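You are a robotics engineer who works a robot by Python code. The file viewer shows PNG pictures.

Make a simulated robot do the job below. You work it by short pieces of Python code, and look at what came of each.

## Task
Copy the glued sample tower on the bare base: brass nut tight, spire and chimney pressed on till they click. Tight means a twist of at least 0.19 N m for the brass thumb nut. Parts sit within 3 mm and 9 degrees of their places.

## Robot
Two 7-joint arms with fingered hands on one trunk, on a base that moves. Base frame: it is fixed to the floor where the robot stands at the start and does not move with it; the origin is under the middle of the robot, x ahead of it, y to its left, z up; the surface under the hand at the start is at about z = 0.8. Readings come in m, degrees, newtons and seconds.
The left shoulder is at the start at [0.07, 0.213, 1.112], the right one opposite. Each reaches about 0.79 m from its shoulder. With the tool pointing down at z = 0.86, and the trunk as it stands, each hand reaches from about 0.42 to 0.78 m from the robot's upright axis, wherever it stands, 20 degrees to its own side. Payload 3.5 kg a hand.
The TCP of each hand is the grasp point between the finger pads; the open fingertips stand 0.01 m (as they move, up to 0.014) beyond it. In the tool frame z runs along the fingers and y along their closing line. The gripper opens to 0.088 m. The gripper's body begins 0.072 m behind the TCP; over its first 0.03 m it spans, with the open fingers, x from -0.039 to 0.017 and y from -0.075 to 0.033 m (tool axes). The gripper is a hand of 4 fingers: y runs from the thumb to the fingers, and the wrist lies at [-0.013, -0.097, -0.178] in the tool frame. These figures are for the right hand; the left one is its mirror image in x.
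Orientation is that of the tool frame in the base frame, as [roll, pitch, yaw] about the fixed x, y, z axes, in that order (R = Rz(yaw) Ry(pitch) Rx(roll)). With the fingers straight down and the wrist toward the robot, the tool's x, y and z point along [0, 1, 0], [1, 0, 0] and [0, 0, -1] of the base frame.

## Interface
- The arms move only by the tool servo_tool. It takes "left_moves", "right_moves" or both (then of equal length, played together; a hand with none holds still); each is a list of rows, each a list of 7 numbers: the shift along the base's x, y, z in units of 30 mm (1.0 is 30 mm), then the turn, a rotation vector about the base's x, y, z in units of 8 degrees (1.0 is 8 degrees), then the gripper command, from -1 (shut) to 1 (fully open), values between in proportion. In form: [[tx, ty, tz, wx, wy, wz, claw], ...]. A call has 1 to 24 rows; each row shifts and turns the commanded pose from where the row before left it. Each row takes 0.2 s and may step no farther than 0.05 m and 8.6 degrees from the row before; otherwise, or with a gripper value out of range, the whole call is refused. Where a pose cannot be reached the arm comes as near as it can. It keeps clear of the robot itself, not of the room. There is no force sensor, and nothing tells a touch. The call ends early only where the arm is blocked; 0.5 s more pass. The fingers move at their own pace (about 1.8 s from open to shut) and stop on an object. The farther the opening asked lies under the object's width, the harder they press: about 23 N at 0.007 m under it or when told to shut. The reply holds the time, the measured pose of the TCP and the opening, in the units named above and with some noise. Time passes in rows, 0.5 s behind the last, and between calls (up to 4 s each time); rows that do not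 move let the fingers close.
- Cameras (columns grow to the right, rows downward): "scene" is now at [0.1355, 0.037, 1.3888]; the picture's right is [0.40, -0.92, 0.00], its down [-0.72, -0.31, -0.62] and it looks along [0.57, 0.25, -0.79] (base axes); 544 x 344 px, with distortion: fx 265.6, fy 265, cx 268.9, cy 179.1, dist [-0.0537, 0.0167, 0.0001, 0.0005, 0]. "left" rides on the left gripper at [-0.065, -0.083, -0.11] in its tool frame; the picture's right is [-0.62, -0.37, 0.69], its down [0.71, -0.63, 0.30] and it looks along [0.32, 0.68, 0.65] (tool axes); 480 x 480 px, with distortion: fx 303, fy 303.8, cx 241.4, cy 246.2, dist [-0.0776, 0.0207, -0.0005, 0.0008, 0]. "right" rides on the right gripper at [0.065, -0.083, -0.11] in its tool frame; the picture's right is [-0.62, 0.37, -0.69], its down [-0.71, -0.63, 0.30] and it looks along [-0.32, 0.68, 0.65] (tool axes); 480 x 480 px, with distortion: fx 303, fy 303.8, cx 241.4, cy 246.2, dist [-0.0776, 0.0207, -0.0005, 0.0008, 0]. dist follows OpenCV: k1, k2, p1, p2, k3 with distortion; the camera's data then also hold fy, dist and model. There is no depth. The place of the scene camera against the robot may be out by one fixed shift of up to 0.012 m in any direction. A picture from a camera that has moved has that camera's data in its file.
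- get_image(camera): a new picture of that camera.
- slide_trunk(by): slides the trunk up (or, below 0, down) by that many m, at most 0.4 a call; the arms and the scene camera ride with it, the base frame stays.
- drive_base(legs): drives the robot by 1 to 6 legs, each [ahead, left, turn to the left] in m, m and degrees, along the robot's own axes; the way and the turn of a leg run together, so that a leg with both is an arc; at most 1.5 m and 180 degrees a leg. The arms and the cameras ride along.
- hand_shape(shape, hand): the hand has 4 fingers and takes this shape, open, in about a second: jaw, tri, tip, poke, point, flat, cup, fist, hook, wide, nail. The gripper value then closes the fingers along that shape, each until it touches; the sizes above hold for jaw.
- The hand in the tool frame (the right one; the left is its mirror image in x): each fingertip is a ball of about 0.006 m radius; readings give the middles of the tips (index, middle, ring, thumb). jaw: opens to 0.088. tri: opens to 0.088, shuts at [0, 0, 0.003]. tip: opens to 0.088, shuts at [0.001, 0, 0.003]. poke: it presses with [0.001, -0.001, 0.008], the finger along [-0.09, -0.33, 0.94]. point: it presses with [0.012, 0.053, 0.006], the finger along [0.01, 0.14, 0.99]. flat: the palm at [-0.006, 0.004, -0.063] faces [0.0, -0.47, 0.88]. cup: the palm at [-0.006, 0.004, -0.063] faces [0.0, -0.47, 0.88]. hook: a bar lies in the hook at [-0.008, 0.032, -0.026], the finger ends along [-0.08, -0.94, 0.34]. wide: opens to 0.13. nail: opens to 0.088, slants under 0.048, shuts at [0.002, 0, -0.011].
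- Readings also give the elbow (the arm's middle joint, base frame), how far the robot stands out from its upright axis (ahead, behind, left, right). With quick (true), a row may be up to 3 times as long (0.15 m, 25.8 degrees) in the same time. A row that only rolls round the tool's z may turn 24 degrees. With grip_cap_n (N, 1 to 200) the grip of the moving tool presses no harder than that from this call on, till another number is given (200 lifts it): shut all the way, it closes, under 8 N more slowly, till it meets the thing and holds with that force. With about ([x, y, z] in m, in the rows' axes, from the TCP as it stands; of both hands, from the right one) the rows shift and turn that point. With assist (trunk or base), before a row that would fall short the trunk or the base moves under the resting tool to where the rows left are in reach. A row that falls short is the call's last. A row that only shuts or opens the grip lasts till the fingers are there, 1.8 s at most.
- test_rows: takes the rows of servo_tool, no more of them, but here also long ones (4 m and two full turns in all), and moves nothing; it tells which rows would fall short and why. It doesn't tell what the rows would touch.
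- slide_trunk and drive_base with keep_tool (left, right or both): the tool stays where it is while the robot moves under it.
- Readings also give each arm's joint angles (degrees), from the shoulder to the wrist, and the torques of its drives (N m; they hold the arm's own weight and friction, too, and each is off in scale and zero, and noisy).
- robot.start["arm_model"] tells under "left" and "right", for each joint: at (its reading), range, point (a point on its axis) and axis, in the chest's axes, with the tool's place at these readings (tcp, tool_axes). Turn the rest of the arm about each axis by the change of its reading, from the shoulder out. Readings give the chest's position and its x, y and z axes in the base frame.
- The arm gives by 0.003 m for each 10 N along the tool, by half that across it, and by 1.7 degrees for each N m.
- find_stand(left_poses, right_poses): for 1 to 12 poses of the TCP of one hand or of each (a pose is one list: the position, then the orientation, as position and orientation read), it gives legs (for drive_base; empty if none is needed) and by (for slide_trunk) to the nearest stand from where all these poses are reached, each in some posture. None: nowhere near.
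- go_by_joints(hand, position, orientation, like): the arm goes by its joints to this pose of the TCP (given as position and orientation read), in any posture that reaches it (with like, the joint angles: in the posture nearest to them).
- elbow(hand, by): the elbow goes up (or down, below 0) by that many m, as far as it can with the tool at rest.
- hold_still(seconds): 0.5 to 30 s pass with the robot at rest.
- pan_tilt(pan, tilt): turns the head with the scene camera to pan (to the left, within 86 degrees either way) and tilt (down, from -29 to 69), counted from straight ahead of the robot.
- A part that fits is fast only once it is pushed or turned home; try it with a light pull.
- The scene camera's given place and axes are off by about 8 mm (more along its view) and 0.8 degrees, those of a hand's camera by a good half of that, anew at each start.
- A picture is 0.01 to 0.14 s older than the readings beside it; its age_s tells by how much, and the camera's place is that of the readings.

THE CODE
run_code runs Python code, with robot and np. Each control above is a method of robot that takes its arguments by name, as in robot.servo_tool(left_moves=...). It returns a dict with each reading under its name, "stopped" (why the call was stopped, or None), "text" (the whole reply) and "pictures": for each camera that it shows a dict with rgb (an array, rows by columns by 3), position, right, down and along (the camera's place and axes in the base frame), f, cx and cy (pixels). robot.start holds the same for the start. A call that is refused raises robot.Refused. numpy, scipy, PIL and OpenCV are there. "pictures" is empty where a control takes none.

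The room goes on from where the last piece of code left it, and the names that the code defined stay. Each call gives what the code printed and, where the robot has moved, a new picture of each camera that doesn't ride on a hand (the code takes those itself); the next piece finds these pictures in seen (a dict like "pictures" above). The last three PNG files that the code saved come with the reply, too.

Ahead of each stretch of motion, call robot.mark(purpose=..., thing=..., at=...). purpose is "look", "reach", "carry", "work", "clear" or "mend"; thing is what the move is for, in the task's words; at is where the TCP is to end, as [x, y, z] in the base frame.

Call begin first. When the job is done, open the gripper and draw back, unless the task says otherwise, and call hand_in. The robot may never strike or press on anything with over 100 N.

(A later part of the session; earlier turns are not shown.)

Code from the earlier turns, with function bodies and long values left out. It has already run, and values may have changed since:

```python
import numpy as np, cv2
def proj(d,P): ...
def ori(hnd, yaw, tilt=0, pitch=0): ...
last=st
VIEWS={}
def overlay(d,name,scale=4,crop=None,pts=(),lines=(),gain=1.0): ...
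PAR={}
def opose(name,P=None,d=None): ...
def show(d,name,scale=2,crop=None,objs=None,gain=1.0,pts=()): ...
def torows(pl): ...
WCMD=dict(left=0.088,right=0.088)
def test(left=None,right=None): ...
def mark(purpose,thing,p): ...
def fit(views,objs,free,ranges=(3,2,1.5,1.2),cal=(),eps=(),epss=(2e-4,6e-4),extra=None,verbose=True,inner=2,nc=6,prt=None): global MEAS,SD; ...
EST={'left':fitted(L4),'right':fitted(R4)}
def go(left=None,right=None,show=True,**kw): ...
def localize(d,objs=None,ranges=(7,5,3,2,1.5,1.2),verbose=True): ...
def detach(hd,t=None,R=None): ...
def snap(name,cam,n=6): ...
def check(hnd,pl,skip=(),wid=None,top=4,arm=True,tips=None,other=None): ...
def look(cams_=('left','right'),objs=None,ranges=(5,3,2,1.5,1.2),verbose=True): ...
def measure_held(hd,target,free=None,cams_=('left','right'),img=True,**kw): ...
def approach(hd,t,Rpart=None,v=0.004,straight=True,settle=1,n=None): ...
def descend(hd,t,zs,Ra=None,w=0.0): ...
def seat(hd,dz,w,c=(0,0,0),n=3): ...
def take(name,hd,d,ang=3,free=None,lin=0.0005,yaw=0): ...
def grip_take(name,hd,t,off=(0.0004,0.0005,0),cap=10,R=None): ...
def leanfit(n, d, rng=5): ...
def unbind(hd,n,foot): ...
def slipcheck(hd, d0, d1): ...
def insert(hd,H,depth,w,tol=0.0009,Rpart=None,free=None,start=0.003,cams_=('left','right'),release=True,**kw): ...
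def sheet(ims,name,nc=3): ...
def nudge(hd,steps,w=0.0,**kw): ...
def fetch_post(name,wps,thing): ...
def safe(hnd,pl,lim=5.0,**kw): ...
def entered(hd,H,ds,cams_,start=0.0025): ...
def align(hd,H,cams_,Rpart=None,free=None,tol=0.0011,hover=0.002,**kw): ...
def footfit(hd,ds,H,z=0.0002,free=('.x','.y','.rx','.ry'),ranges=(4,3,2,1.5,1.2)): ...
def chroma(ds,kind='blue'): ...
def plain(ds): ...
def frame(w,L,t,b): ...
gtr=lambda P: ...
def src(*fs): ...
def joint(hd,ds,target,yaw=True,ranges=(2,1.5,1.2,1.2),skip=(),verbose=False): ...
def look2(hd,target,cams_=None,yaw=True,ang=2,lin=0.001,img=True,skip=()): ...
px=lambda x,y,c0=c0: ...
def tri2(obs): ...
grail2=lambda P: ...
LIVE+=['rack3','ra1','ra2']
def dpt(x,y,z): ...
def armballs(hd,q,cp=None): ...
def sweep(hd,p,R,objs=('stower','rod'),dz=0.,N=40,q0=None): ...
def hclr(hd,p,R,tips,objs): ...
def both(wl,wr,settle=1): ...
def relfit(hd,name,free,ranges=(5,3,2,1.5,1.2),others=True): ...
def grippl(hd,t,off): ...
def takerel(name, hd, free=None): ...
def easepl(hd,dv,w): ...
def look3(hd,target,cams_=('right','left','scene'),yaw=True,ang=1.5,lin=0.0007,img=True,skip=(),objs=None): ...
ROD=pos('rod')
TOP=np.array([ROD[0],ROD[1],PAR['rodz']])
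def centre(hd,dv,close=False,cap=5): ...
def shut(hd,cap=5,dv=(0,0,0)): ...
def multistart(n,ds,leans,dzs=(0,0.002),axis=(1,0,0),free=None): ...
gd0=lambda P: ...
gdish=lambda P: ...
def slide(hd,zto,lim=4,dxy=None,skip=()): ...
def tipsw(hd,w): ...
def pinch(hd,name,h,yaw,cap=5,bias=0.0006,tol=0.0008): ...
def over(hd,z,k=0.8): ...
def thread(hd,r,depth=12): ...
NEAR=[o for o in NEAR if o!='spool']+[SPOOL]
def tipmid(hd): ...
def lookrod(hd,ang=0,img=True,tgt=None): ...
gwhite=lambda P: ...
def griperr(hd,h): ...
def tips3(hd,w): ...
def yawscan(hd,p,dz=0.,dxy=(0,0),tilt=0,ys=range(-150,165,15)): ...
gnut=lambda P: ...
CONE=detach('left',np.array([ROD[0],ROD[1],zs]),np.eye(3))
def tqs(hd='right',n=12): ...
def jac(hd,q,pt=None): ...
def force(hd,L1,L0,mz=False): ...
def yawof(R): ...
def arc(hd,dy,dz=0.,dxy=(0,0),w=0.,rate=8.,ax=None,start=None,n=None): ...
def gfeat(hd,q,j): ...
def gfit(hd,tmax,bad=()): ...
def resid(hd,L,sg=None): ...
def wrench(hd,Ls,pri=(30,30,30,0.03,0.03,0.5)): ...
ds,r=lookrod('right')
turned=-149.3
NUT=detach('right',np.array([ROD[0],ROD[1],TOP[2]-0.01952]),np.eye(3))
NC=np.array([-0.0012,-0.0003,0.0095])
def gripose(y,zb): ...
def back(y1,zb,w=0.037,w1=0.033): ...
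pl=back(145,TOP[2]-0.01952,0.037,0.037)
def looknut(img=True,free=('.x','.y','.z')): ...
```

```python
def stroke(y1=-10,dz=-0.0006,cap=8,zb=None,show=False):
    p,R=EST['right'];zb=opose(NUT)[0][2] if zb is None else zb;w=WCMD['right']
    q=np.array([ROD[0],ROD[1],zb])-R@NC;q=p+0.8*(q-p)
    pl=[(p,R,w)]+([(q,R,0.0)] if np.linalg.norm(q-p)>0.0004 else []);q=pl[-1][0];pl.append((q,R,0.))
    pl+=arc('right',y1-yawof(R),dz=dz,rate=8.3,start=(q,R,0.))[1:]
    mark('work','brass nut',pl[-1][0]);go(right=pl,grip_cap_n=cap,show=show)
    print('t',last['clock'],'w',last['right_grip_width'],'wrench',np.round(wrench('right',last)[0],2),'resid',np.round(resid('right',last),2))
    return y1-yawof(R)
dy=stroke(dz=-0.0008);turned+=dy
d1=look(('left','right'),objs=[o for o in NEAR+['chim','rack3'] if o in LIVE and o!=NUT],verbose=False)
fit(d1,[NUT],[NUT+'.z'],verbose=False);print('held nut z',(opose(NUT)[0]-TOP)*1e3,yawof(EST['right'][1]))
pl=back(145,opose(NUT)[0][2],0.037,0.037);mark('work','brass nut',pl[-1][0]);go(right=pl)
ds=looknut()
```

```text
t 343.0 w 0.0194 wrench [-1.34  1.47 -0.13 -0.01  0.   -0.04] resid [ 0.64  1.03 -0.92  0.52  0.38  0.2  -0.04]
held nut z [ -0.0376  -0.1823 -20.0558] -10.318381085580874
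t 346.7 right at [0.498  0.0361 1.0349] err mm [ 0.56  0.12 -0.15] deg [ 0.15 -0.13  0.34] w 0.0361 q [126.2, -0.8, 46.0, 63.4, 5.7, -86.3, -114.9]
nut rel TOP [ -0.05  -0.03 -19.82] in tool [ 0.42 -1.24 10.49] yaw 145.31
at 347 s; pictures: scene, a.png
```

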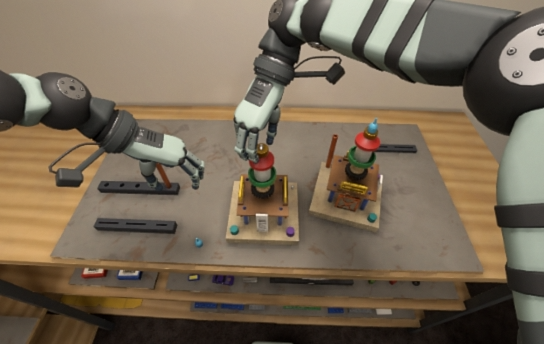

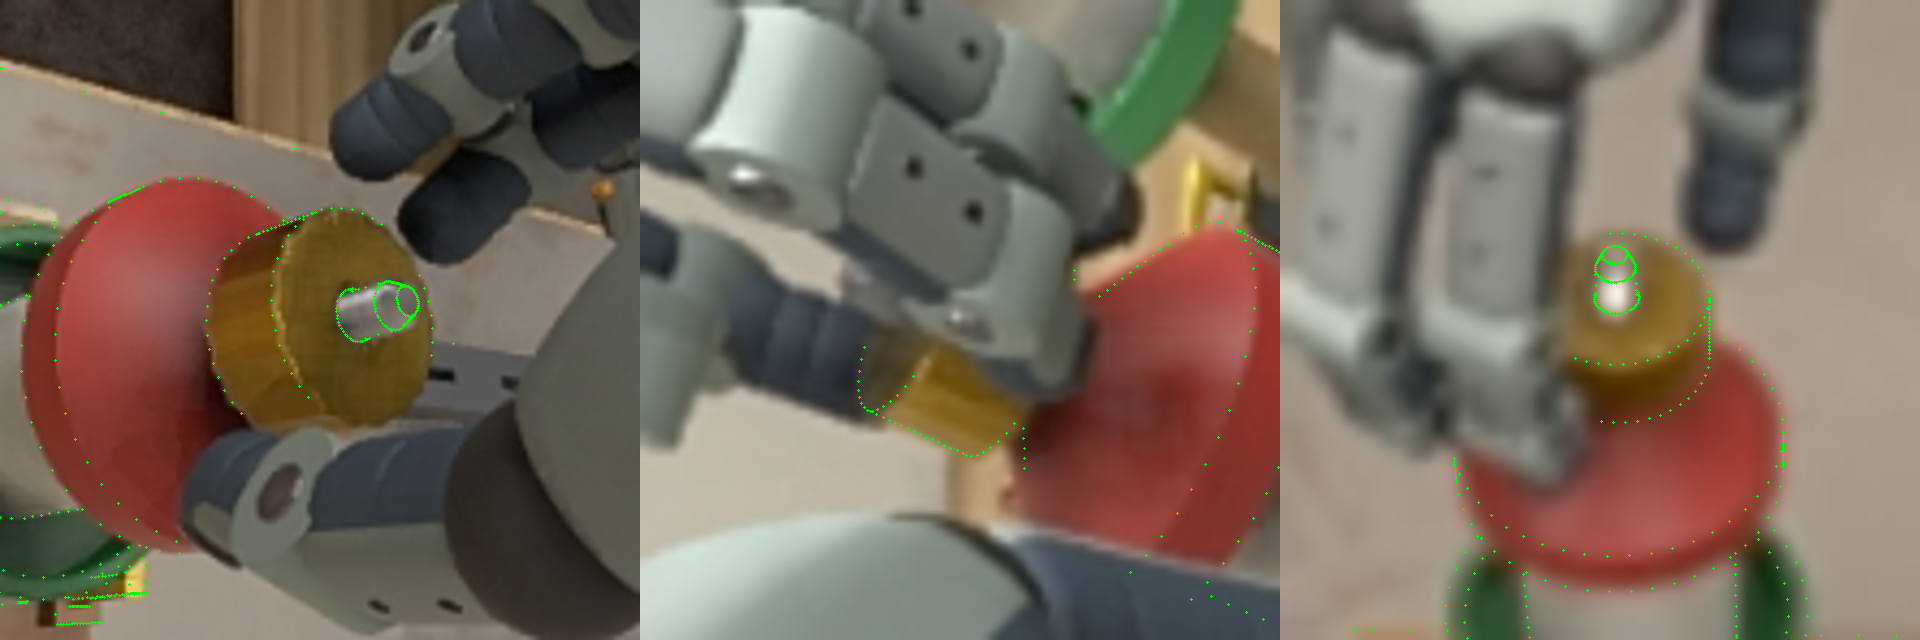

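```python
def cycle(cap=8,dz=-0.0006,img=False):
    global turned,ds
    z0=opose(NUT)[0][2];turned+=stroke(dz=dz,cap=cap);mz=wrench('right',last)[0][5]
    d1=look(('left','right'),objs=[o for o in NEAR+['chim','rack3'] if o in LIVE and o!=NUT],verbose=False)
    fit(d1,[NUT],[NUT+'.z'],verbose=False);print('held nut z %.2f'%((opose(NUT)[0]-TOP)[2]*1e3),'yaw %.2f'%yawof(EST['right'][1]),'turned %.0f'%turned)
    if mz>0.15: print('twist rising, stay');return False
    pl=back(145,opose(NUT)[0][2],0.037,0.037);mark('work','brass nut',pl[-1][0]);go(right=pl,show=False)
    ds=looknut(img);return z0-opose(NUT)[0][2]>0.0003
for i in range(3):
    if not cycle(img=(i==2)): break
```

```text
t 351.5 w 0.0185 wrench [-1.26  3.57 -0.65  0.01  0.01 -0.02] resid [ 0.97  0.34 -1.49  0.69  0.99  0.17 -0.08]
held nut z -20.26 yaw -10.38 turned -459
nut rel TOP [  0.05  -0.01 -20.31] in tool [-2.14  0.1  10.59] yaw 145.65
t 360.0 w 0.0189 wrench [ 1.33  4.27  1.76  0.    0.01 -0.03] resid [-0.5  -0.01 -1.46  1.59  0.95 -0.54 -0.17]
held nut z -20.50 yaw -10.13 turned -615
nut rel TOP [  0.05  -0.01 -20.77] in tool [-1.28 -1.02 10.7 ] yaw 144.82
t 368.4 w 0.0178 wrench [-2.08  3.8   1.59 -0.    0.01 -0.02] resid [-0.67  1.14 -1.76  1.02  0.99  0.09 -0.09]
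held nut z -21.28 yaw -9.93 turned -770
nut rel TOP [ -0.09   0.21 -21.29] in tool [-3.47  0.27 10.49] yaw 144.86
at 372 s; pictures: scene, a.png
```

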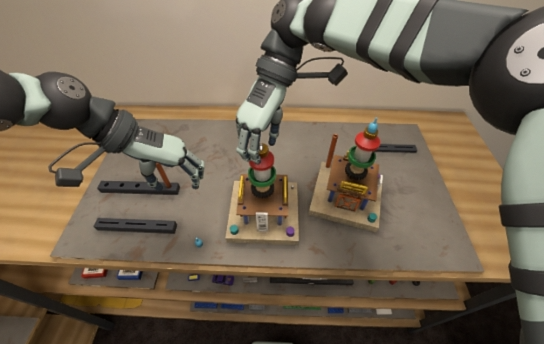

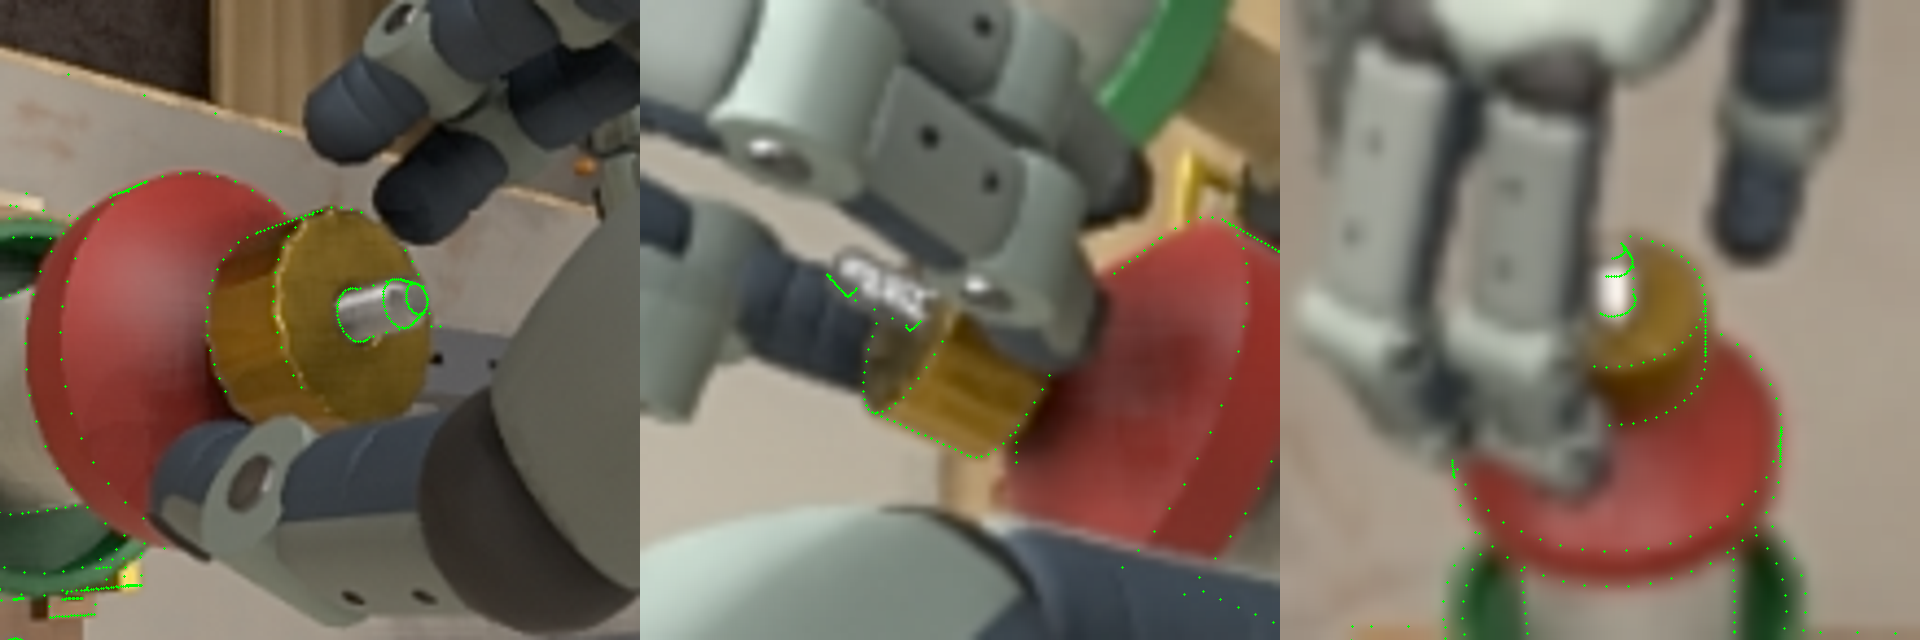

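```python
DXY=[-0.0002,0.0007]
def stroke(y1=-10,dz=-0.0005,cap=8,zb=None,show=False):
    p,R=EST['right'];zb=opose(NUT)[0][2] if zb is None else zb;w=WCMD['right']
    q=np.array([ROD[0],ROD[1],zb])-R@NC;q=p+0.75*(q-p)
    pl=[(p,R,w)]+([(q,R,0.0)] if np.linalg.norm(q-p)>0.0004 else []);q=pl[-1][0];pl.append((q,R,0.))
    f=(yawof(R)-y1)/155
    pl+=arc('right',y1-yawof(R),dz=dz,dxy=np.array(DXY)*f,rate=8.3,start=(q,R,0.))[1:]
    mark('work','brass nut',pl[-1][0]);go(right=pl,grip_cap_n=cap,show=show)
    print('t',last['clock'],'w',last['right_grip_width'],'wrench',np.round(wrench('right',last)[0],2),'resid',np.round(resid('right',last),2))
    return y1-yawof(R)
for i in range(2):
    if not cycle(dz=-0.0005,img=True): break
```

```text
t 377.1 w 0.0187 wrench [-0.13  2.9   0.6   0.01  0.   -0.03] resid [-0.45 -0.18 -0.99  0.08  0.73 -0.14 -0.12]
held nut z -21.52 yaw -9.68 turned -924
nut rel TOP [ -0.06   0.02 -21.52] in tool [-1.61  0.01  9.55] yaw 144.72
at 381 s; pictures: scene, a.png
```

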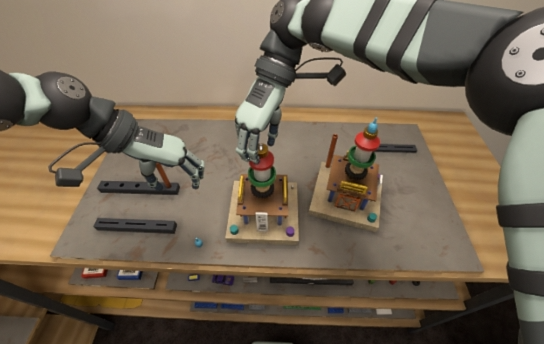

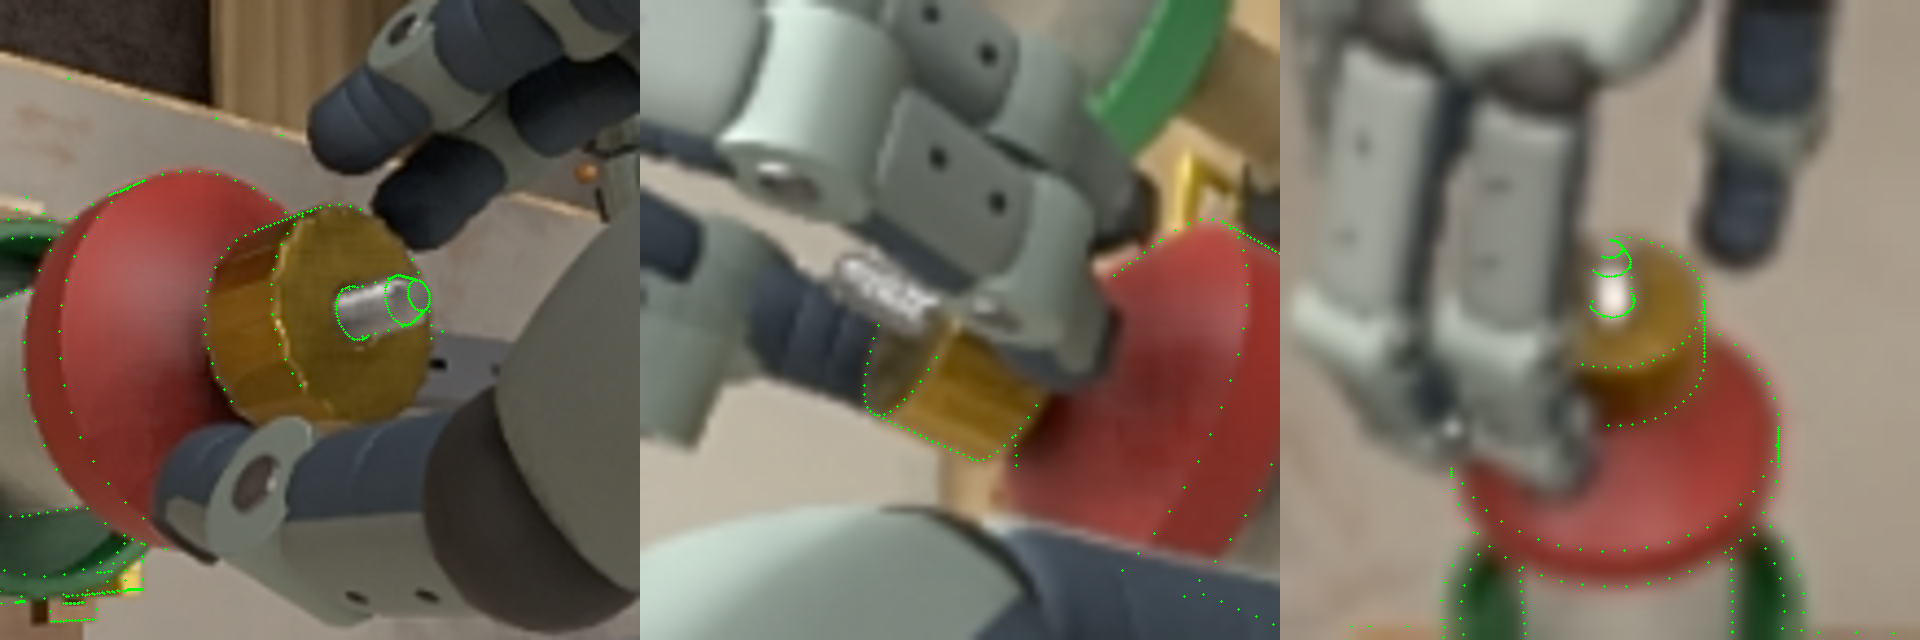

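```python
DXY=[-0.0002,0.0010]
def cycle(cap=8,dz=-0.00045,img=False):
    global turned,ds,d1
    z0=opose(NUT)[0][2];turned+=stroke(dz=dz,cap=cap);mz=wrench('right',last)[0][5]
    d1=look(('left','right'),objs=[o for o in NEAR+['chim','rack3'] if o in LIVE and o!=NUT],verbose=False)
    fit(d1,[NUT],[NUT+'.z'],verbose=False);print('held nut z %.2f'%((opose(NUT)[0]-TOP)[2]*1e3),'yaw %.2f'%yawof(EST['right'][1]),'turned %.0f'%turned)
    if mz>0.07: print('twist rising, stay');return False
    pl=back(145,opose(NUT)[0][2],0.037,0.037);mark('work','brass nut',pl[-1][0]);go(right=pl,show=False)
    ds=looknut(img);return True
for i in range(2):
    if not cycle(img=True): break
```

```text
t 386.5 w 0.0163 wrench [ 0.39 -0.58  0.85  0.    0.    0.01] resid [-0.23 -0.42  0.18  0.41 -0.19 -0.12  0.01]
held nut z -21.95 yaw -9.51 turned -1079
nut rel TOP [ -0.1    0.08 -21.87] in tool [-0.91 -1.62  9.42] yaw 144.59
t 395.1 w 0.0193 wrench [ 0.19  0.41 -0.67 -0.    0.01 -0.07] resid [ 0.66  0.07 -0.    0.7   0.07  0.05 -0.05]
held nut z -22.23 yaw -10.30 turned -1234
nut rel TOP [  0.01  -0.16 -22.14] in tool [-0.57 -1.7   8.13] yaw 145.30
at 399 s; pictures: scene, a.png
```

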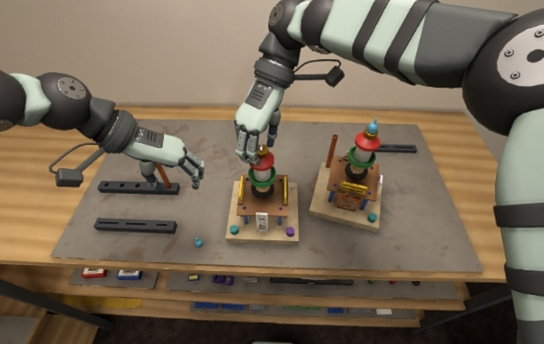

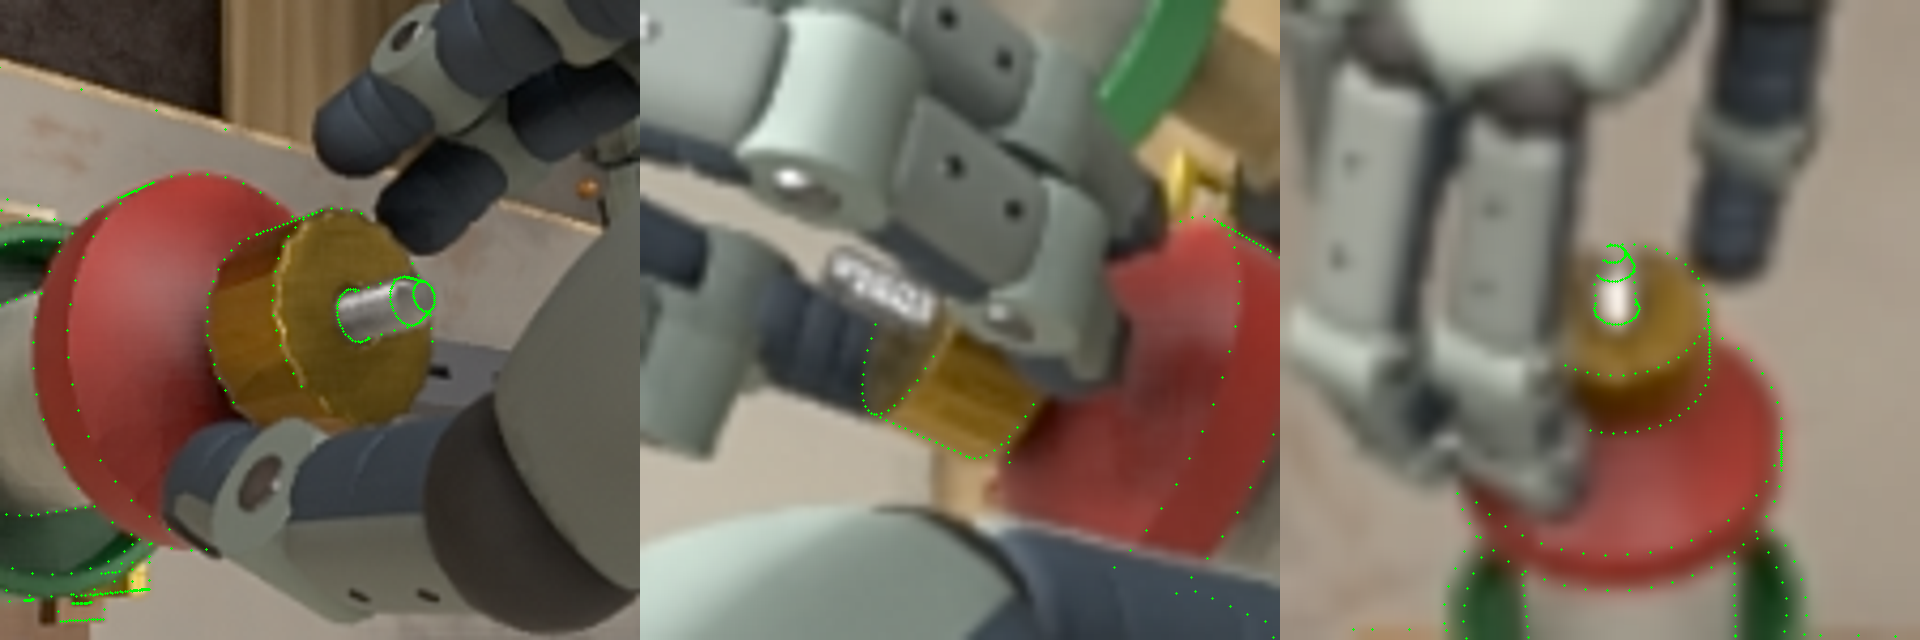

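```python
cycle(dz=-0.0004,img=True)
```

```text
t 404.2 w 0.0187 wrench [-0.04 -1.77 -5.36  0.   -0.    0.07] resid [ 2.58  0.44  0.94 -1.78 -0.2   0.55  0.14]
held nut z -22.66 yaw -10.15 turned -1389
twist rising, stay
at 404 s; pictures: scene
```

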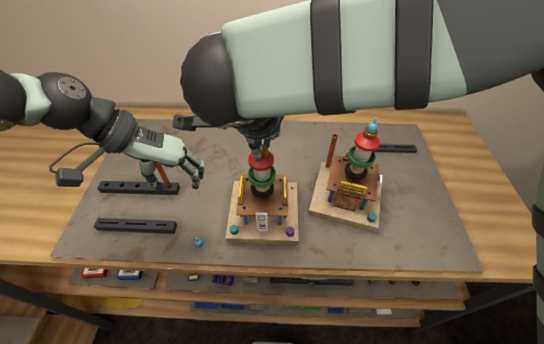

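```python
pl=back(145,opose(NUT)[0][2],0.037,0.037);mark('work','brass nut',pl[-1][0]);go(right=pl)
print('baseline',np.round(resid('right',last),2),np.round(wrench('right',last)[0],2))
ds=looknut(True)
def basecheck(ds):
    keep={k:PAR[k] for k in('base.x','base.y','base.yaw')}
    S=[d for d in ds if d['cam']!='right']
    for d in S: localize(d,[o for o in('mat','rack1','rack2','sbase','spire','chim','rack3') if o in d['objs']],(3,2,1.5,1.2),False)
    fit(S,['base'],list(keep),verbose=False)
    print('base moved mm',round((PAR['base.x']-keep['base.x'])*1e3,2),round((PAR['base.y']-keep['base.y'])*1e3,2),'deg',round(np.degrees(PAR['base.yaw']-keep['base.yaw']),2));PAR.update(keep)
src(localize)
basecheck(ds)
```

```text
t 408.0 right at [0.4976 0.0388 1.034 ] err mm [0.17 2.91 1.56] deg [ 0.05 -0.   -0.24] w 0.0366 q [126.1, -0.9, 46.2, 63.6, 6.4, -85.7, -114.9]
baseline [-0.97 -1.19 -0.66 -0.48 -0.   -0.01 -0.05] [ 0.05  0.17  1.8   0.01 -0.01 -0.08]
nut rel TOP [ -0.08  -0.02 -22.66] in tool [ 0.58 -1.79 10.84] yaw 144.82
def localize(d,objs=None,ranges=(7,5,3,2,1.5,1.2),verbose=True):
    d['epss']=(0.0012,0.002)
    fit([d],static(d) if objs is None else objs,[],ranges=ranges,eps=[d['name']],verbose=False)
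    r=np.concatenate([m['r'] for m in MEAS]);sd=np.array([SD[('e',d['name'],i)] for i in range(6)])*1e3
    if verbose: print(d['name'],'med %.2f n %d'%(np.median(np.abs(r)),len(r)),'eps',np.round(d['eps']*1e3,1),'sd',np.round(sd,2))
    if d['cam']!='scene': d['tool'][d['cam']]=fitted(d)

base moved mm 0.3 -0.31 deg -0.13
at 408 s; pictures: scene, a.png
```

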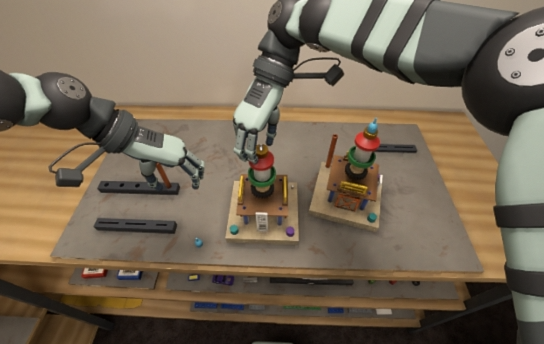

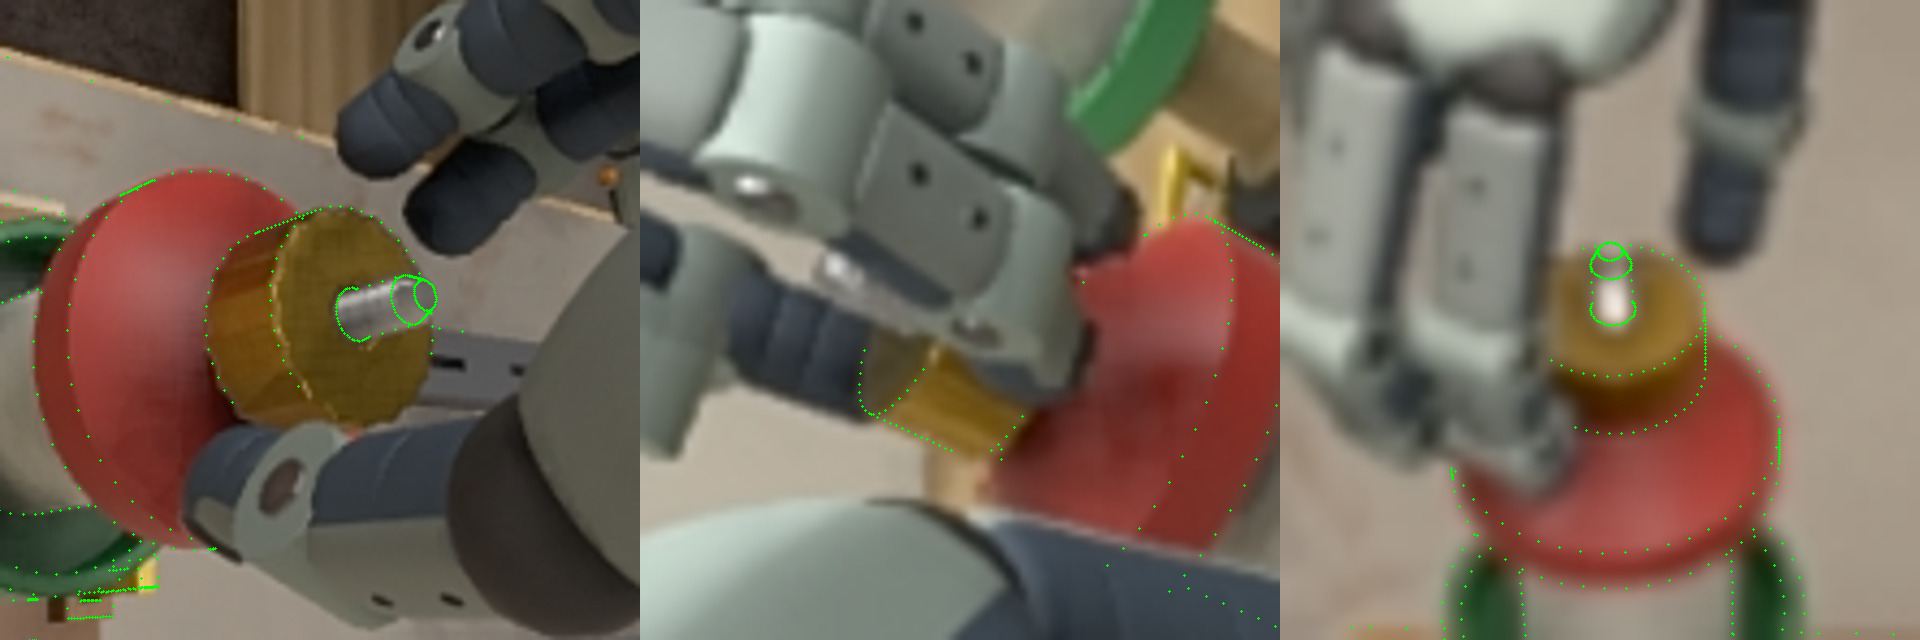

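```python
V0=ds[0]
turned+=stroke(y1=100,dz=-0.0002,cap=14);print(last['right_fingertips'])
ds=looknut(True);V1=ds[0];basecheck(ds)
```

```text
t 410.3 w 0.0193 wrench [-0.51 -1.67 -0.77  0.   -0.01 -0.03] resid [ 0.27 -0.5   0.57 -0.68 -0.37  0.15 -0.02]
[[0.0078, 0.0139, 0.0035], [-0.0083, 0.0166, 0.0033], [-0.0211, -0.0052, -0.0538], [-0.0003, -0.0163, 0.0014]]
nut rel TOP [  0.43   0.11 -23.36] in tool [-1.65  0.34  9.71] yaw 100.31
base moved mm 0.28 -0.13 deg -0.16
at 410 s; pictures: scene, a.png
```

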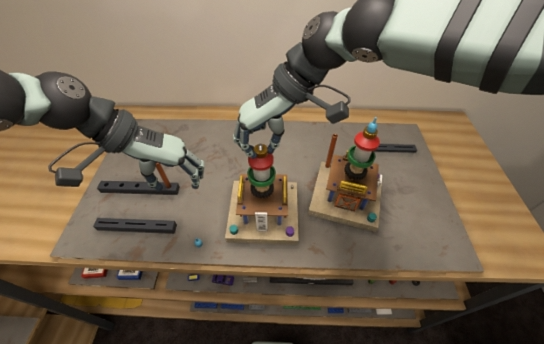

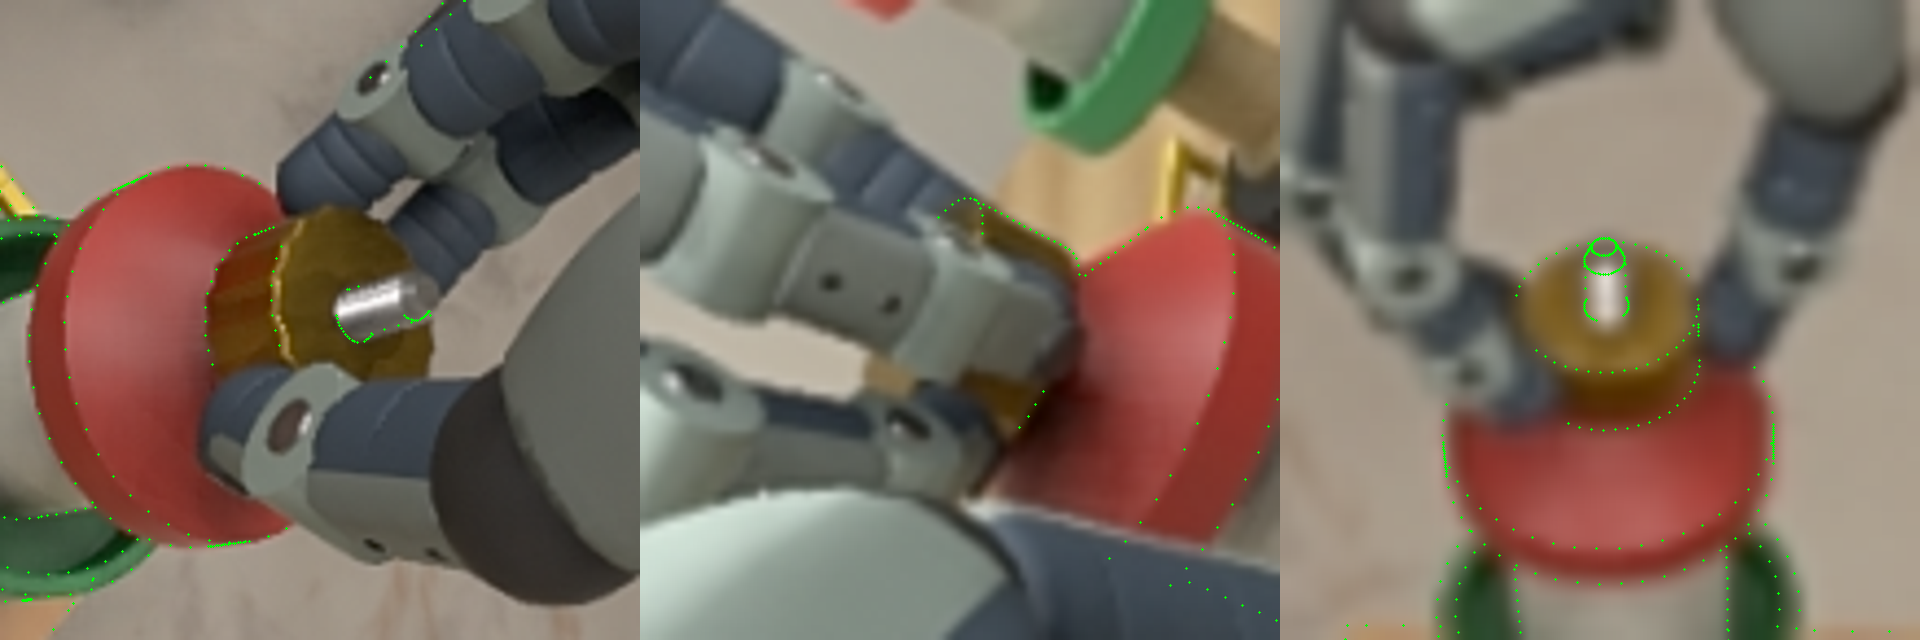

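```python
def more(dy,dz=None,cap=None,dxy=None):
    global turned
    pl=arc('right',dy,dz=dy/360*0.001 if dz is None else dz,dxy=np.array(DXY)*abs(dy)/155*0.6 if dxy is None else dxy,rate=8.3)
    mark('work','brass nut',pl[-1][0]);go(right=pl,show=False,**({} if cap is None else dict(grip_cap_n=cap)));turned+=dy
    x=wrench('right',last)[0]
    print('t',last['clock'],'yaw %.1f'%yawof(EST['right'][1]),'w',last['right_grip_width'],'wrench',np.round(x,2),'resid',np.round(resid('right',last),2));print('   ',last['right_fingertips'])
    return x[5]
VS=[V1]
for i in range(3):
    mz=more(-36.7);VS.append(snap('N%d'%len(VIEWS),'right',5))
    if mz>0.09: break
ds=looknut(True);basecheck(ds)
```

```text
t 412.1 yaw 63.6 w 0.0188 wrench [ 1.09 -0.64 -1.32  0.01  0.   -0.03] resid [ 1.09 -0.69  0.56  0.1  -0.36 -0.15  0.02]
    [[0.0078, 0.0139, 0.0035], [-0.0083, 0.0166, 0.0033], [-0.021, -0.0039, -0.0548], [-0.0015, -0.0162, 0.0024]]
t 413.8 yaw 26.9 w 0.0175 wrench [ 1.45  0.68 -2.75  0.01  0.01  0.08] resid [ 1.72 -0.45  0.54  0.09  0.01  0.    0.06]
    [[0.0078, 0.0139, 0.0035], [-0.007, 0.0165, 0.0033], [-0.021, -0.0039, -0.0548], [-0.0019, -0.0154, 0.004]]
t 416.1 yaw -9.8 w 0.0178 wrench [-1.71  1.65  1.96 -0.01 -0.   -0.07] resid [-0.89  0.69 -1.05  0.35  0.36  0.05 -0.09]
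    [[0.0071, 0.0135, 0.0028], [-0.0084, 0.0152, 0.0031], [-0.0211, -0.0027, -0.0548], [0.0015, -0.0161, 0.0034]]
nut rel TOP [  0.62   0.2  -23.37] in tool [-1.14  0.23  9.96] yaw -9.91
base moved mm 0.26 -0.23 deg -0.14
at 416 s; pictures: scene, a.png
```

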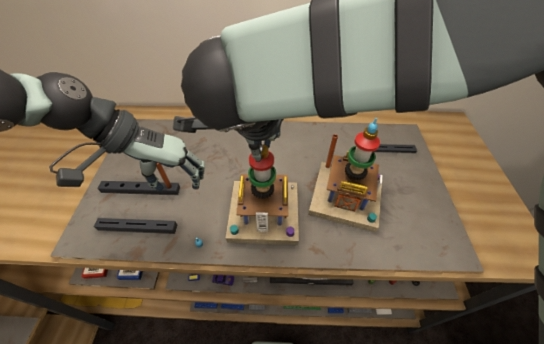

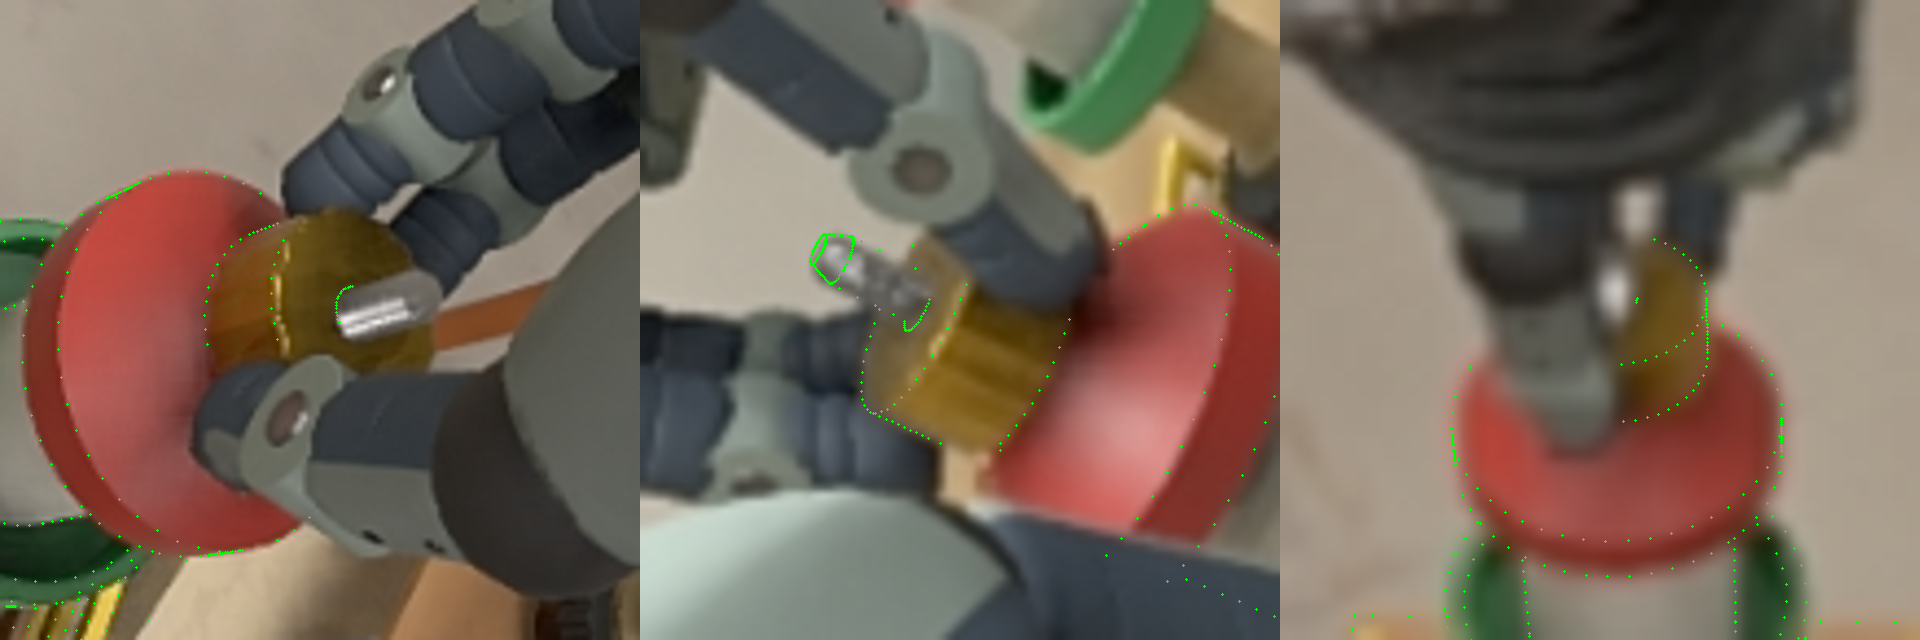

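```python
ims=[]
for d in [V0]+VS:
    p,R=d['tool']['right'];c=p+R@np.array([-0.0012,0,0.003]);uv=proj(d,c[None])[0];s=42
    ims.append(overlay(d,None,7.5,(int(uv[0])-s,int(uv[1])-s,int(uv[0])+s,int(uv[1])+s),pts=[],gain=1.7).resize((630,630)))
d=ds[1];uv=proj(d,opose(NUT)[0][None])[0];s=28
ims.append(overlay(d,None,11,(int(uv[0])-s,int(uv[1])-s,int(uv[0])+s,int(uv[1])+s),pts=[],gain=1.5).resize((630,630)))
sheet(ims,'a.png',3)
```

```text
at 416 s; pictures: a.png
```

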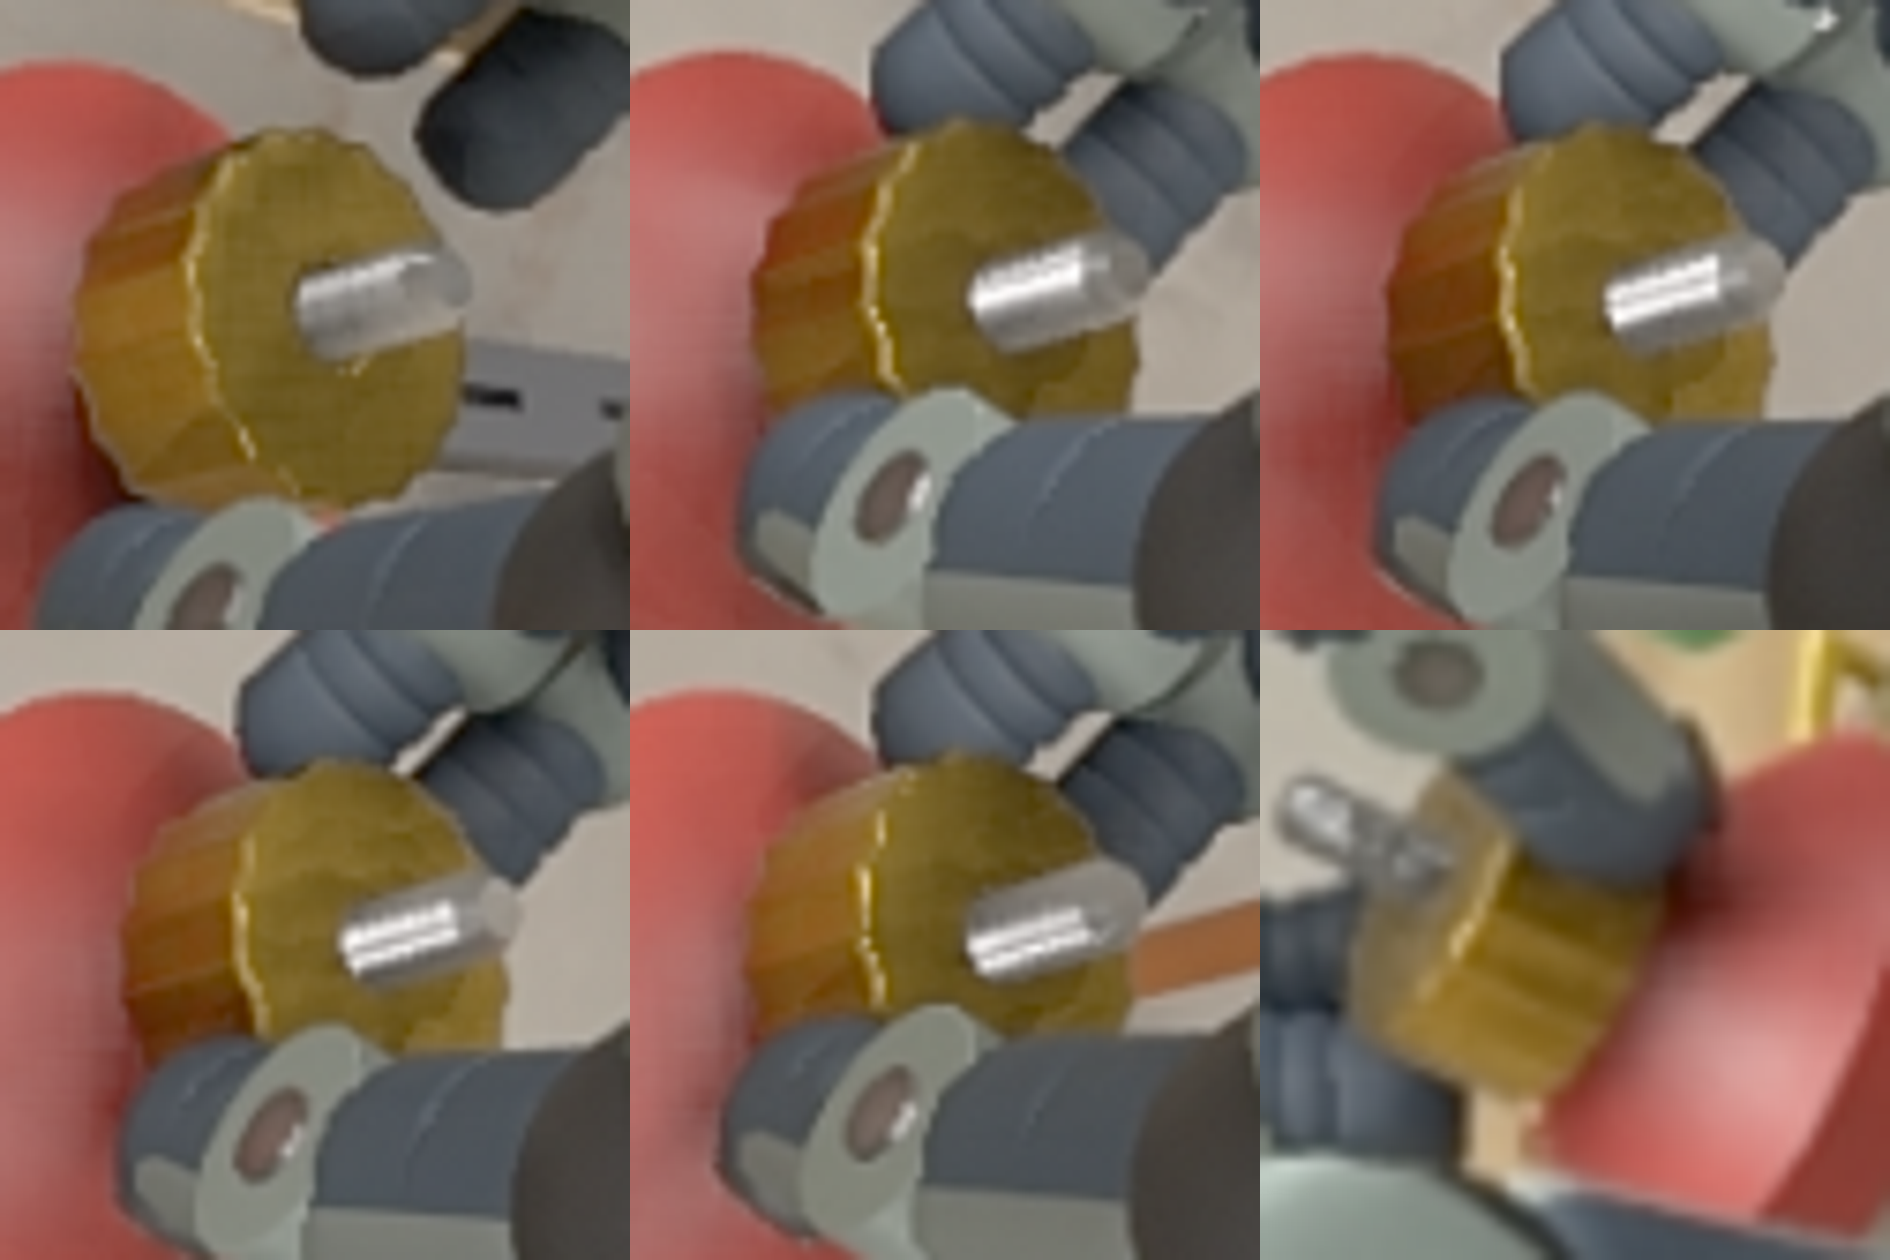

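```python
pl=back(145,TOP[2]-0.0231,0.037,0.037);mark('work','brass nut',pl[-1][0]);go(right=pl,show=False)
print('baseline',np.round(resid('right',last),2),np.round(wrench('right',last)[0],2))
ds=looknut(False);V0=ds[0]
turned+=stroke(y1=100,dz=-0.0001,cap=14);print(last['right_fingertips']);mz=wrench('right',last)[0][5]
VS=[snap('N%d'%len(VIEWS),'right',5)]
for i in range(3):
    if mz>0.09: break
    mz=more(-36.7);VS.append(snap('N%d'%len(VIEWS),'right',5))
ds=looknut(False);basecheck(ds)
def nutsheet(L):
    ims=[]
    for d in L:
        p,R=d['tool']['right'];c=p+R@np.array([-0.0012,0,0.003]);uv=proj(d,c[None])[0];s=42
        ims.append(overlay(d,None,7.5,(int(uv[0])-s,int(uv[1])-s,int(uv[0])+s,int(uv[1])+s),pts=[],gain=1.7).resize((630,630)))
    sheet(ims,'a.png',3)
nutsheet([V0]+VS)
```

```text
baseline [-1.05 -1.08 -0.13 -0.58 -0.01  0.01  0.  ] [ 0.45 -0.5   1.24  0.01 -0.01 -0.01]
nut rel TOP [  0.01   0.2  -22.93] in tool [-1.23 -1.78  9.75] yaw 144.86
t 422.7 w 0.0161 wrench [-2.44  1.49 -1.11 -0.   -0.    0.03] resid [ 0.43  1.03 -0.4  -1.31  0.2   0.4  -0.05]
[[0.007, 0.0122, 0.0033], [-0.0067, 0.0147, 0.0039], [-0.0211, -0.0051, -0.0542], [-0.0006, -0.0171, 0.0028]]
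t 424.3 yaw 63.3 w 0.0172 wrench [-2.61  1.56 -1.85  0.01  0.01  0.11] resid [ 1.51  0.43 -0.29 -1.37  0.36  0.63  0.  ]
    [[0.007, 0.0122, 0.0033], [-0.0067, 0.0147, 0.0039], [-0.0208, -0.0039, -0.0551], [-0.0004, -0.0166, 0.002]]
nut rel TOP [  0.78   0.04 -23.66] in tool [-3.31 -1.07  9.53] yaw 63.86
base moved mm 0.42 -0.14 deg -0.13
at 424 s; pictures: scene, a.png
```

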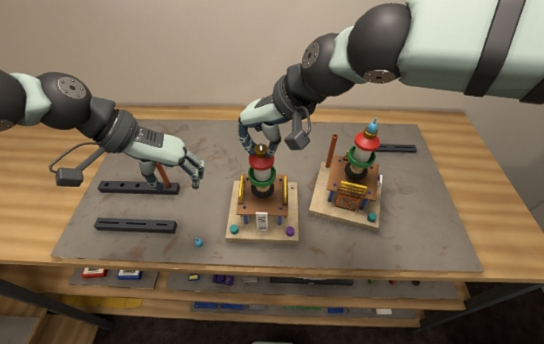

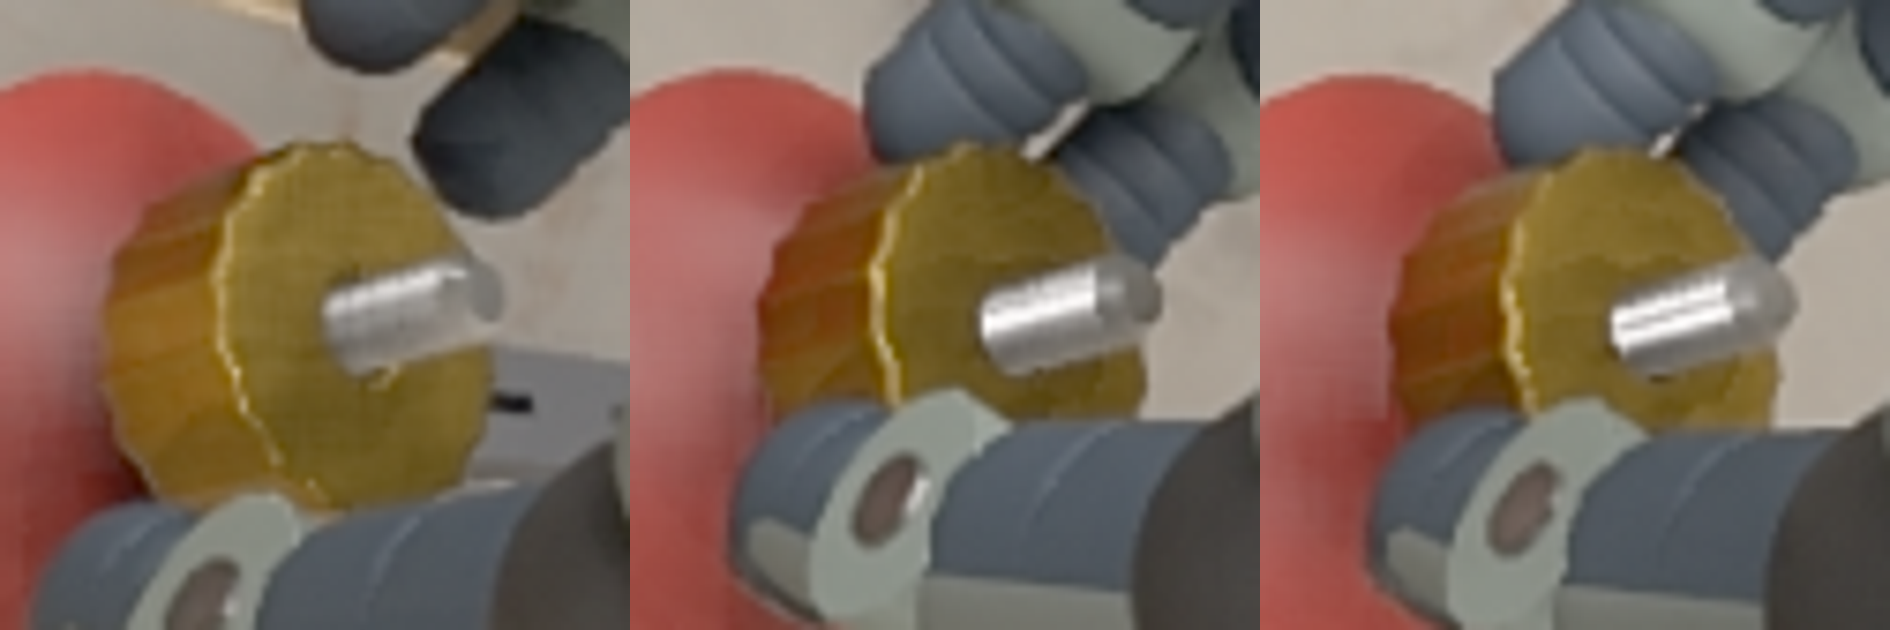

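```python
mz=more(-25,dz=-0.0002,dxy=(-0.0009,0.0006))
ds=looknut(False);VS.append(ds[0]);basecheck(ds);nutsheet(VS[-3:])
```

```text
t 425.4 yaw 38.9 w 0.0163 wrench [-0.41  3.42 -2.49  0.01  0.01  0.19] resid [ 1.25  0.98 -0.59 -0.56  0.83  0.26  0.06]
    [[0.0083, 0.0123, 0.003], [-0.0068, 0.0156, 0.0045], [-0.0208, -0.0039, -0.0551], [-0.0022, -0.0172, 0.0019]]
nut rel TOP [  0.08  -0.23 -23.37] in tool [-4.58 -1.16  9.45] yaw 38.70
base moved mm 1.69 0.65 deg -1.26
at 425 s; pictures: scene, a.png
```

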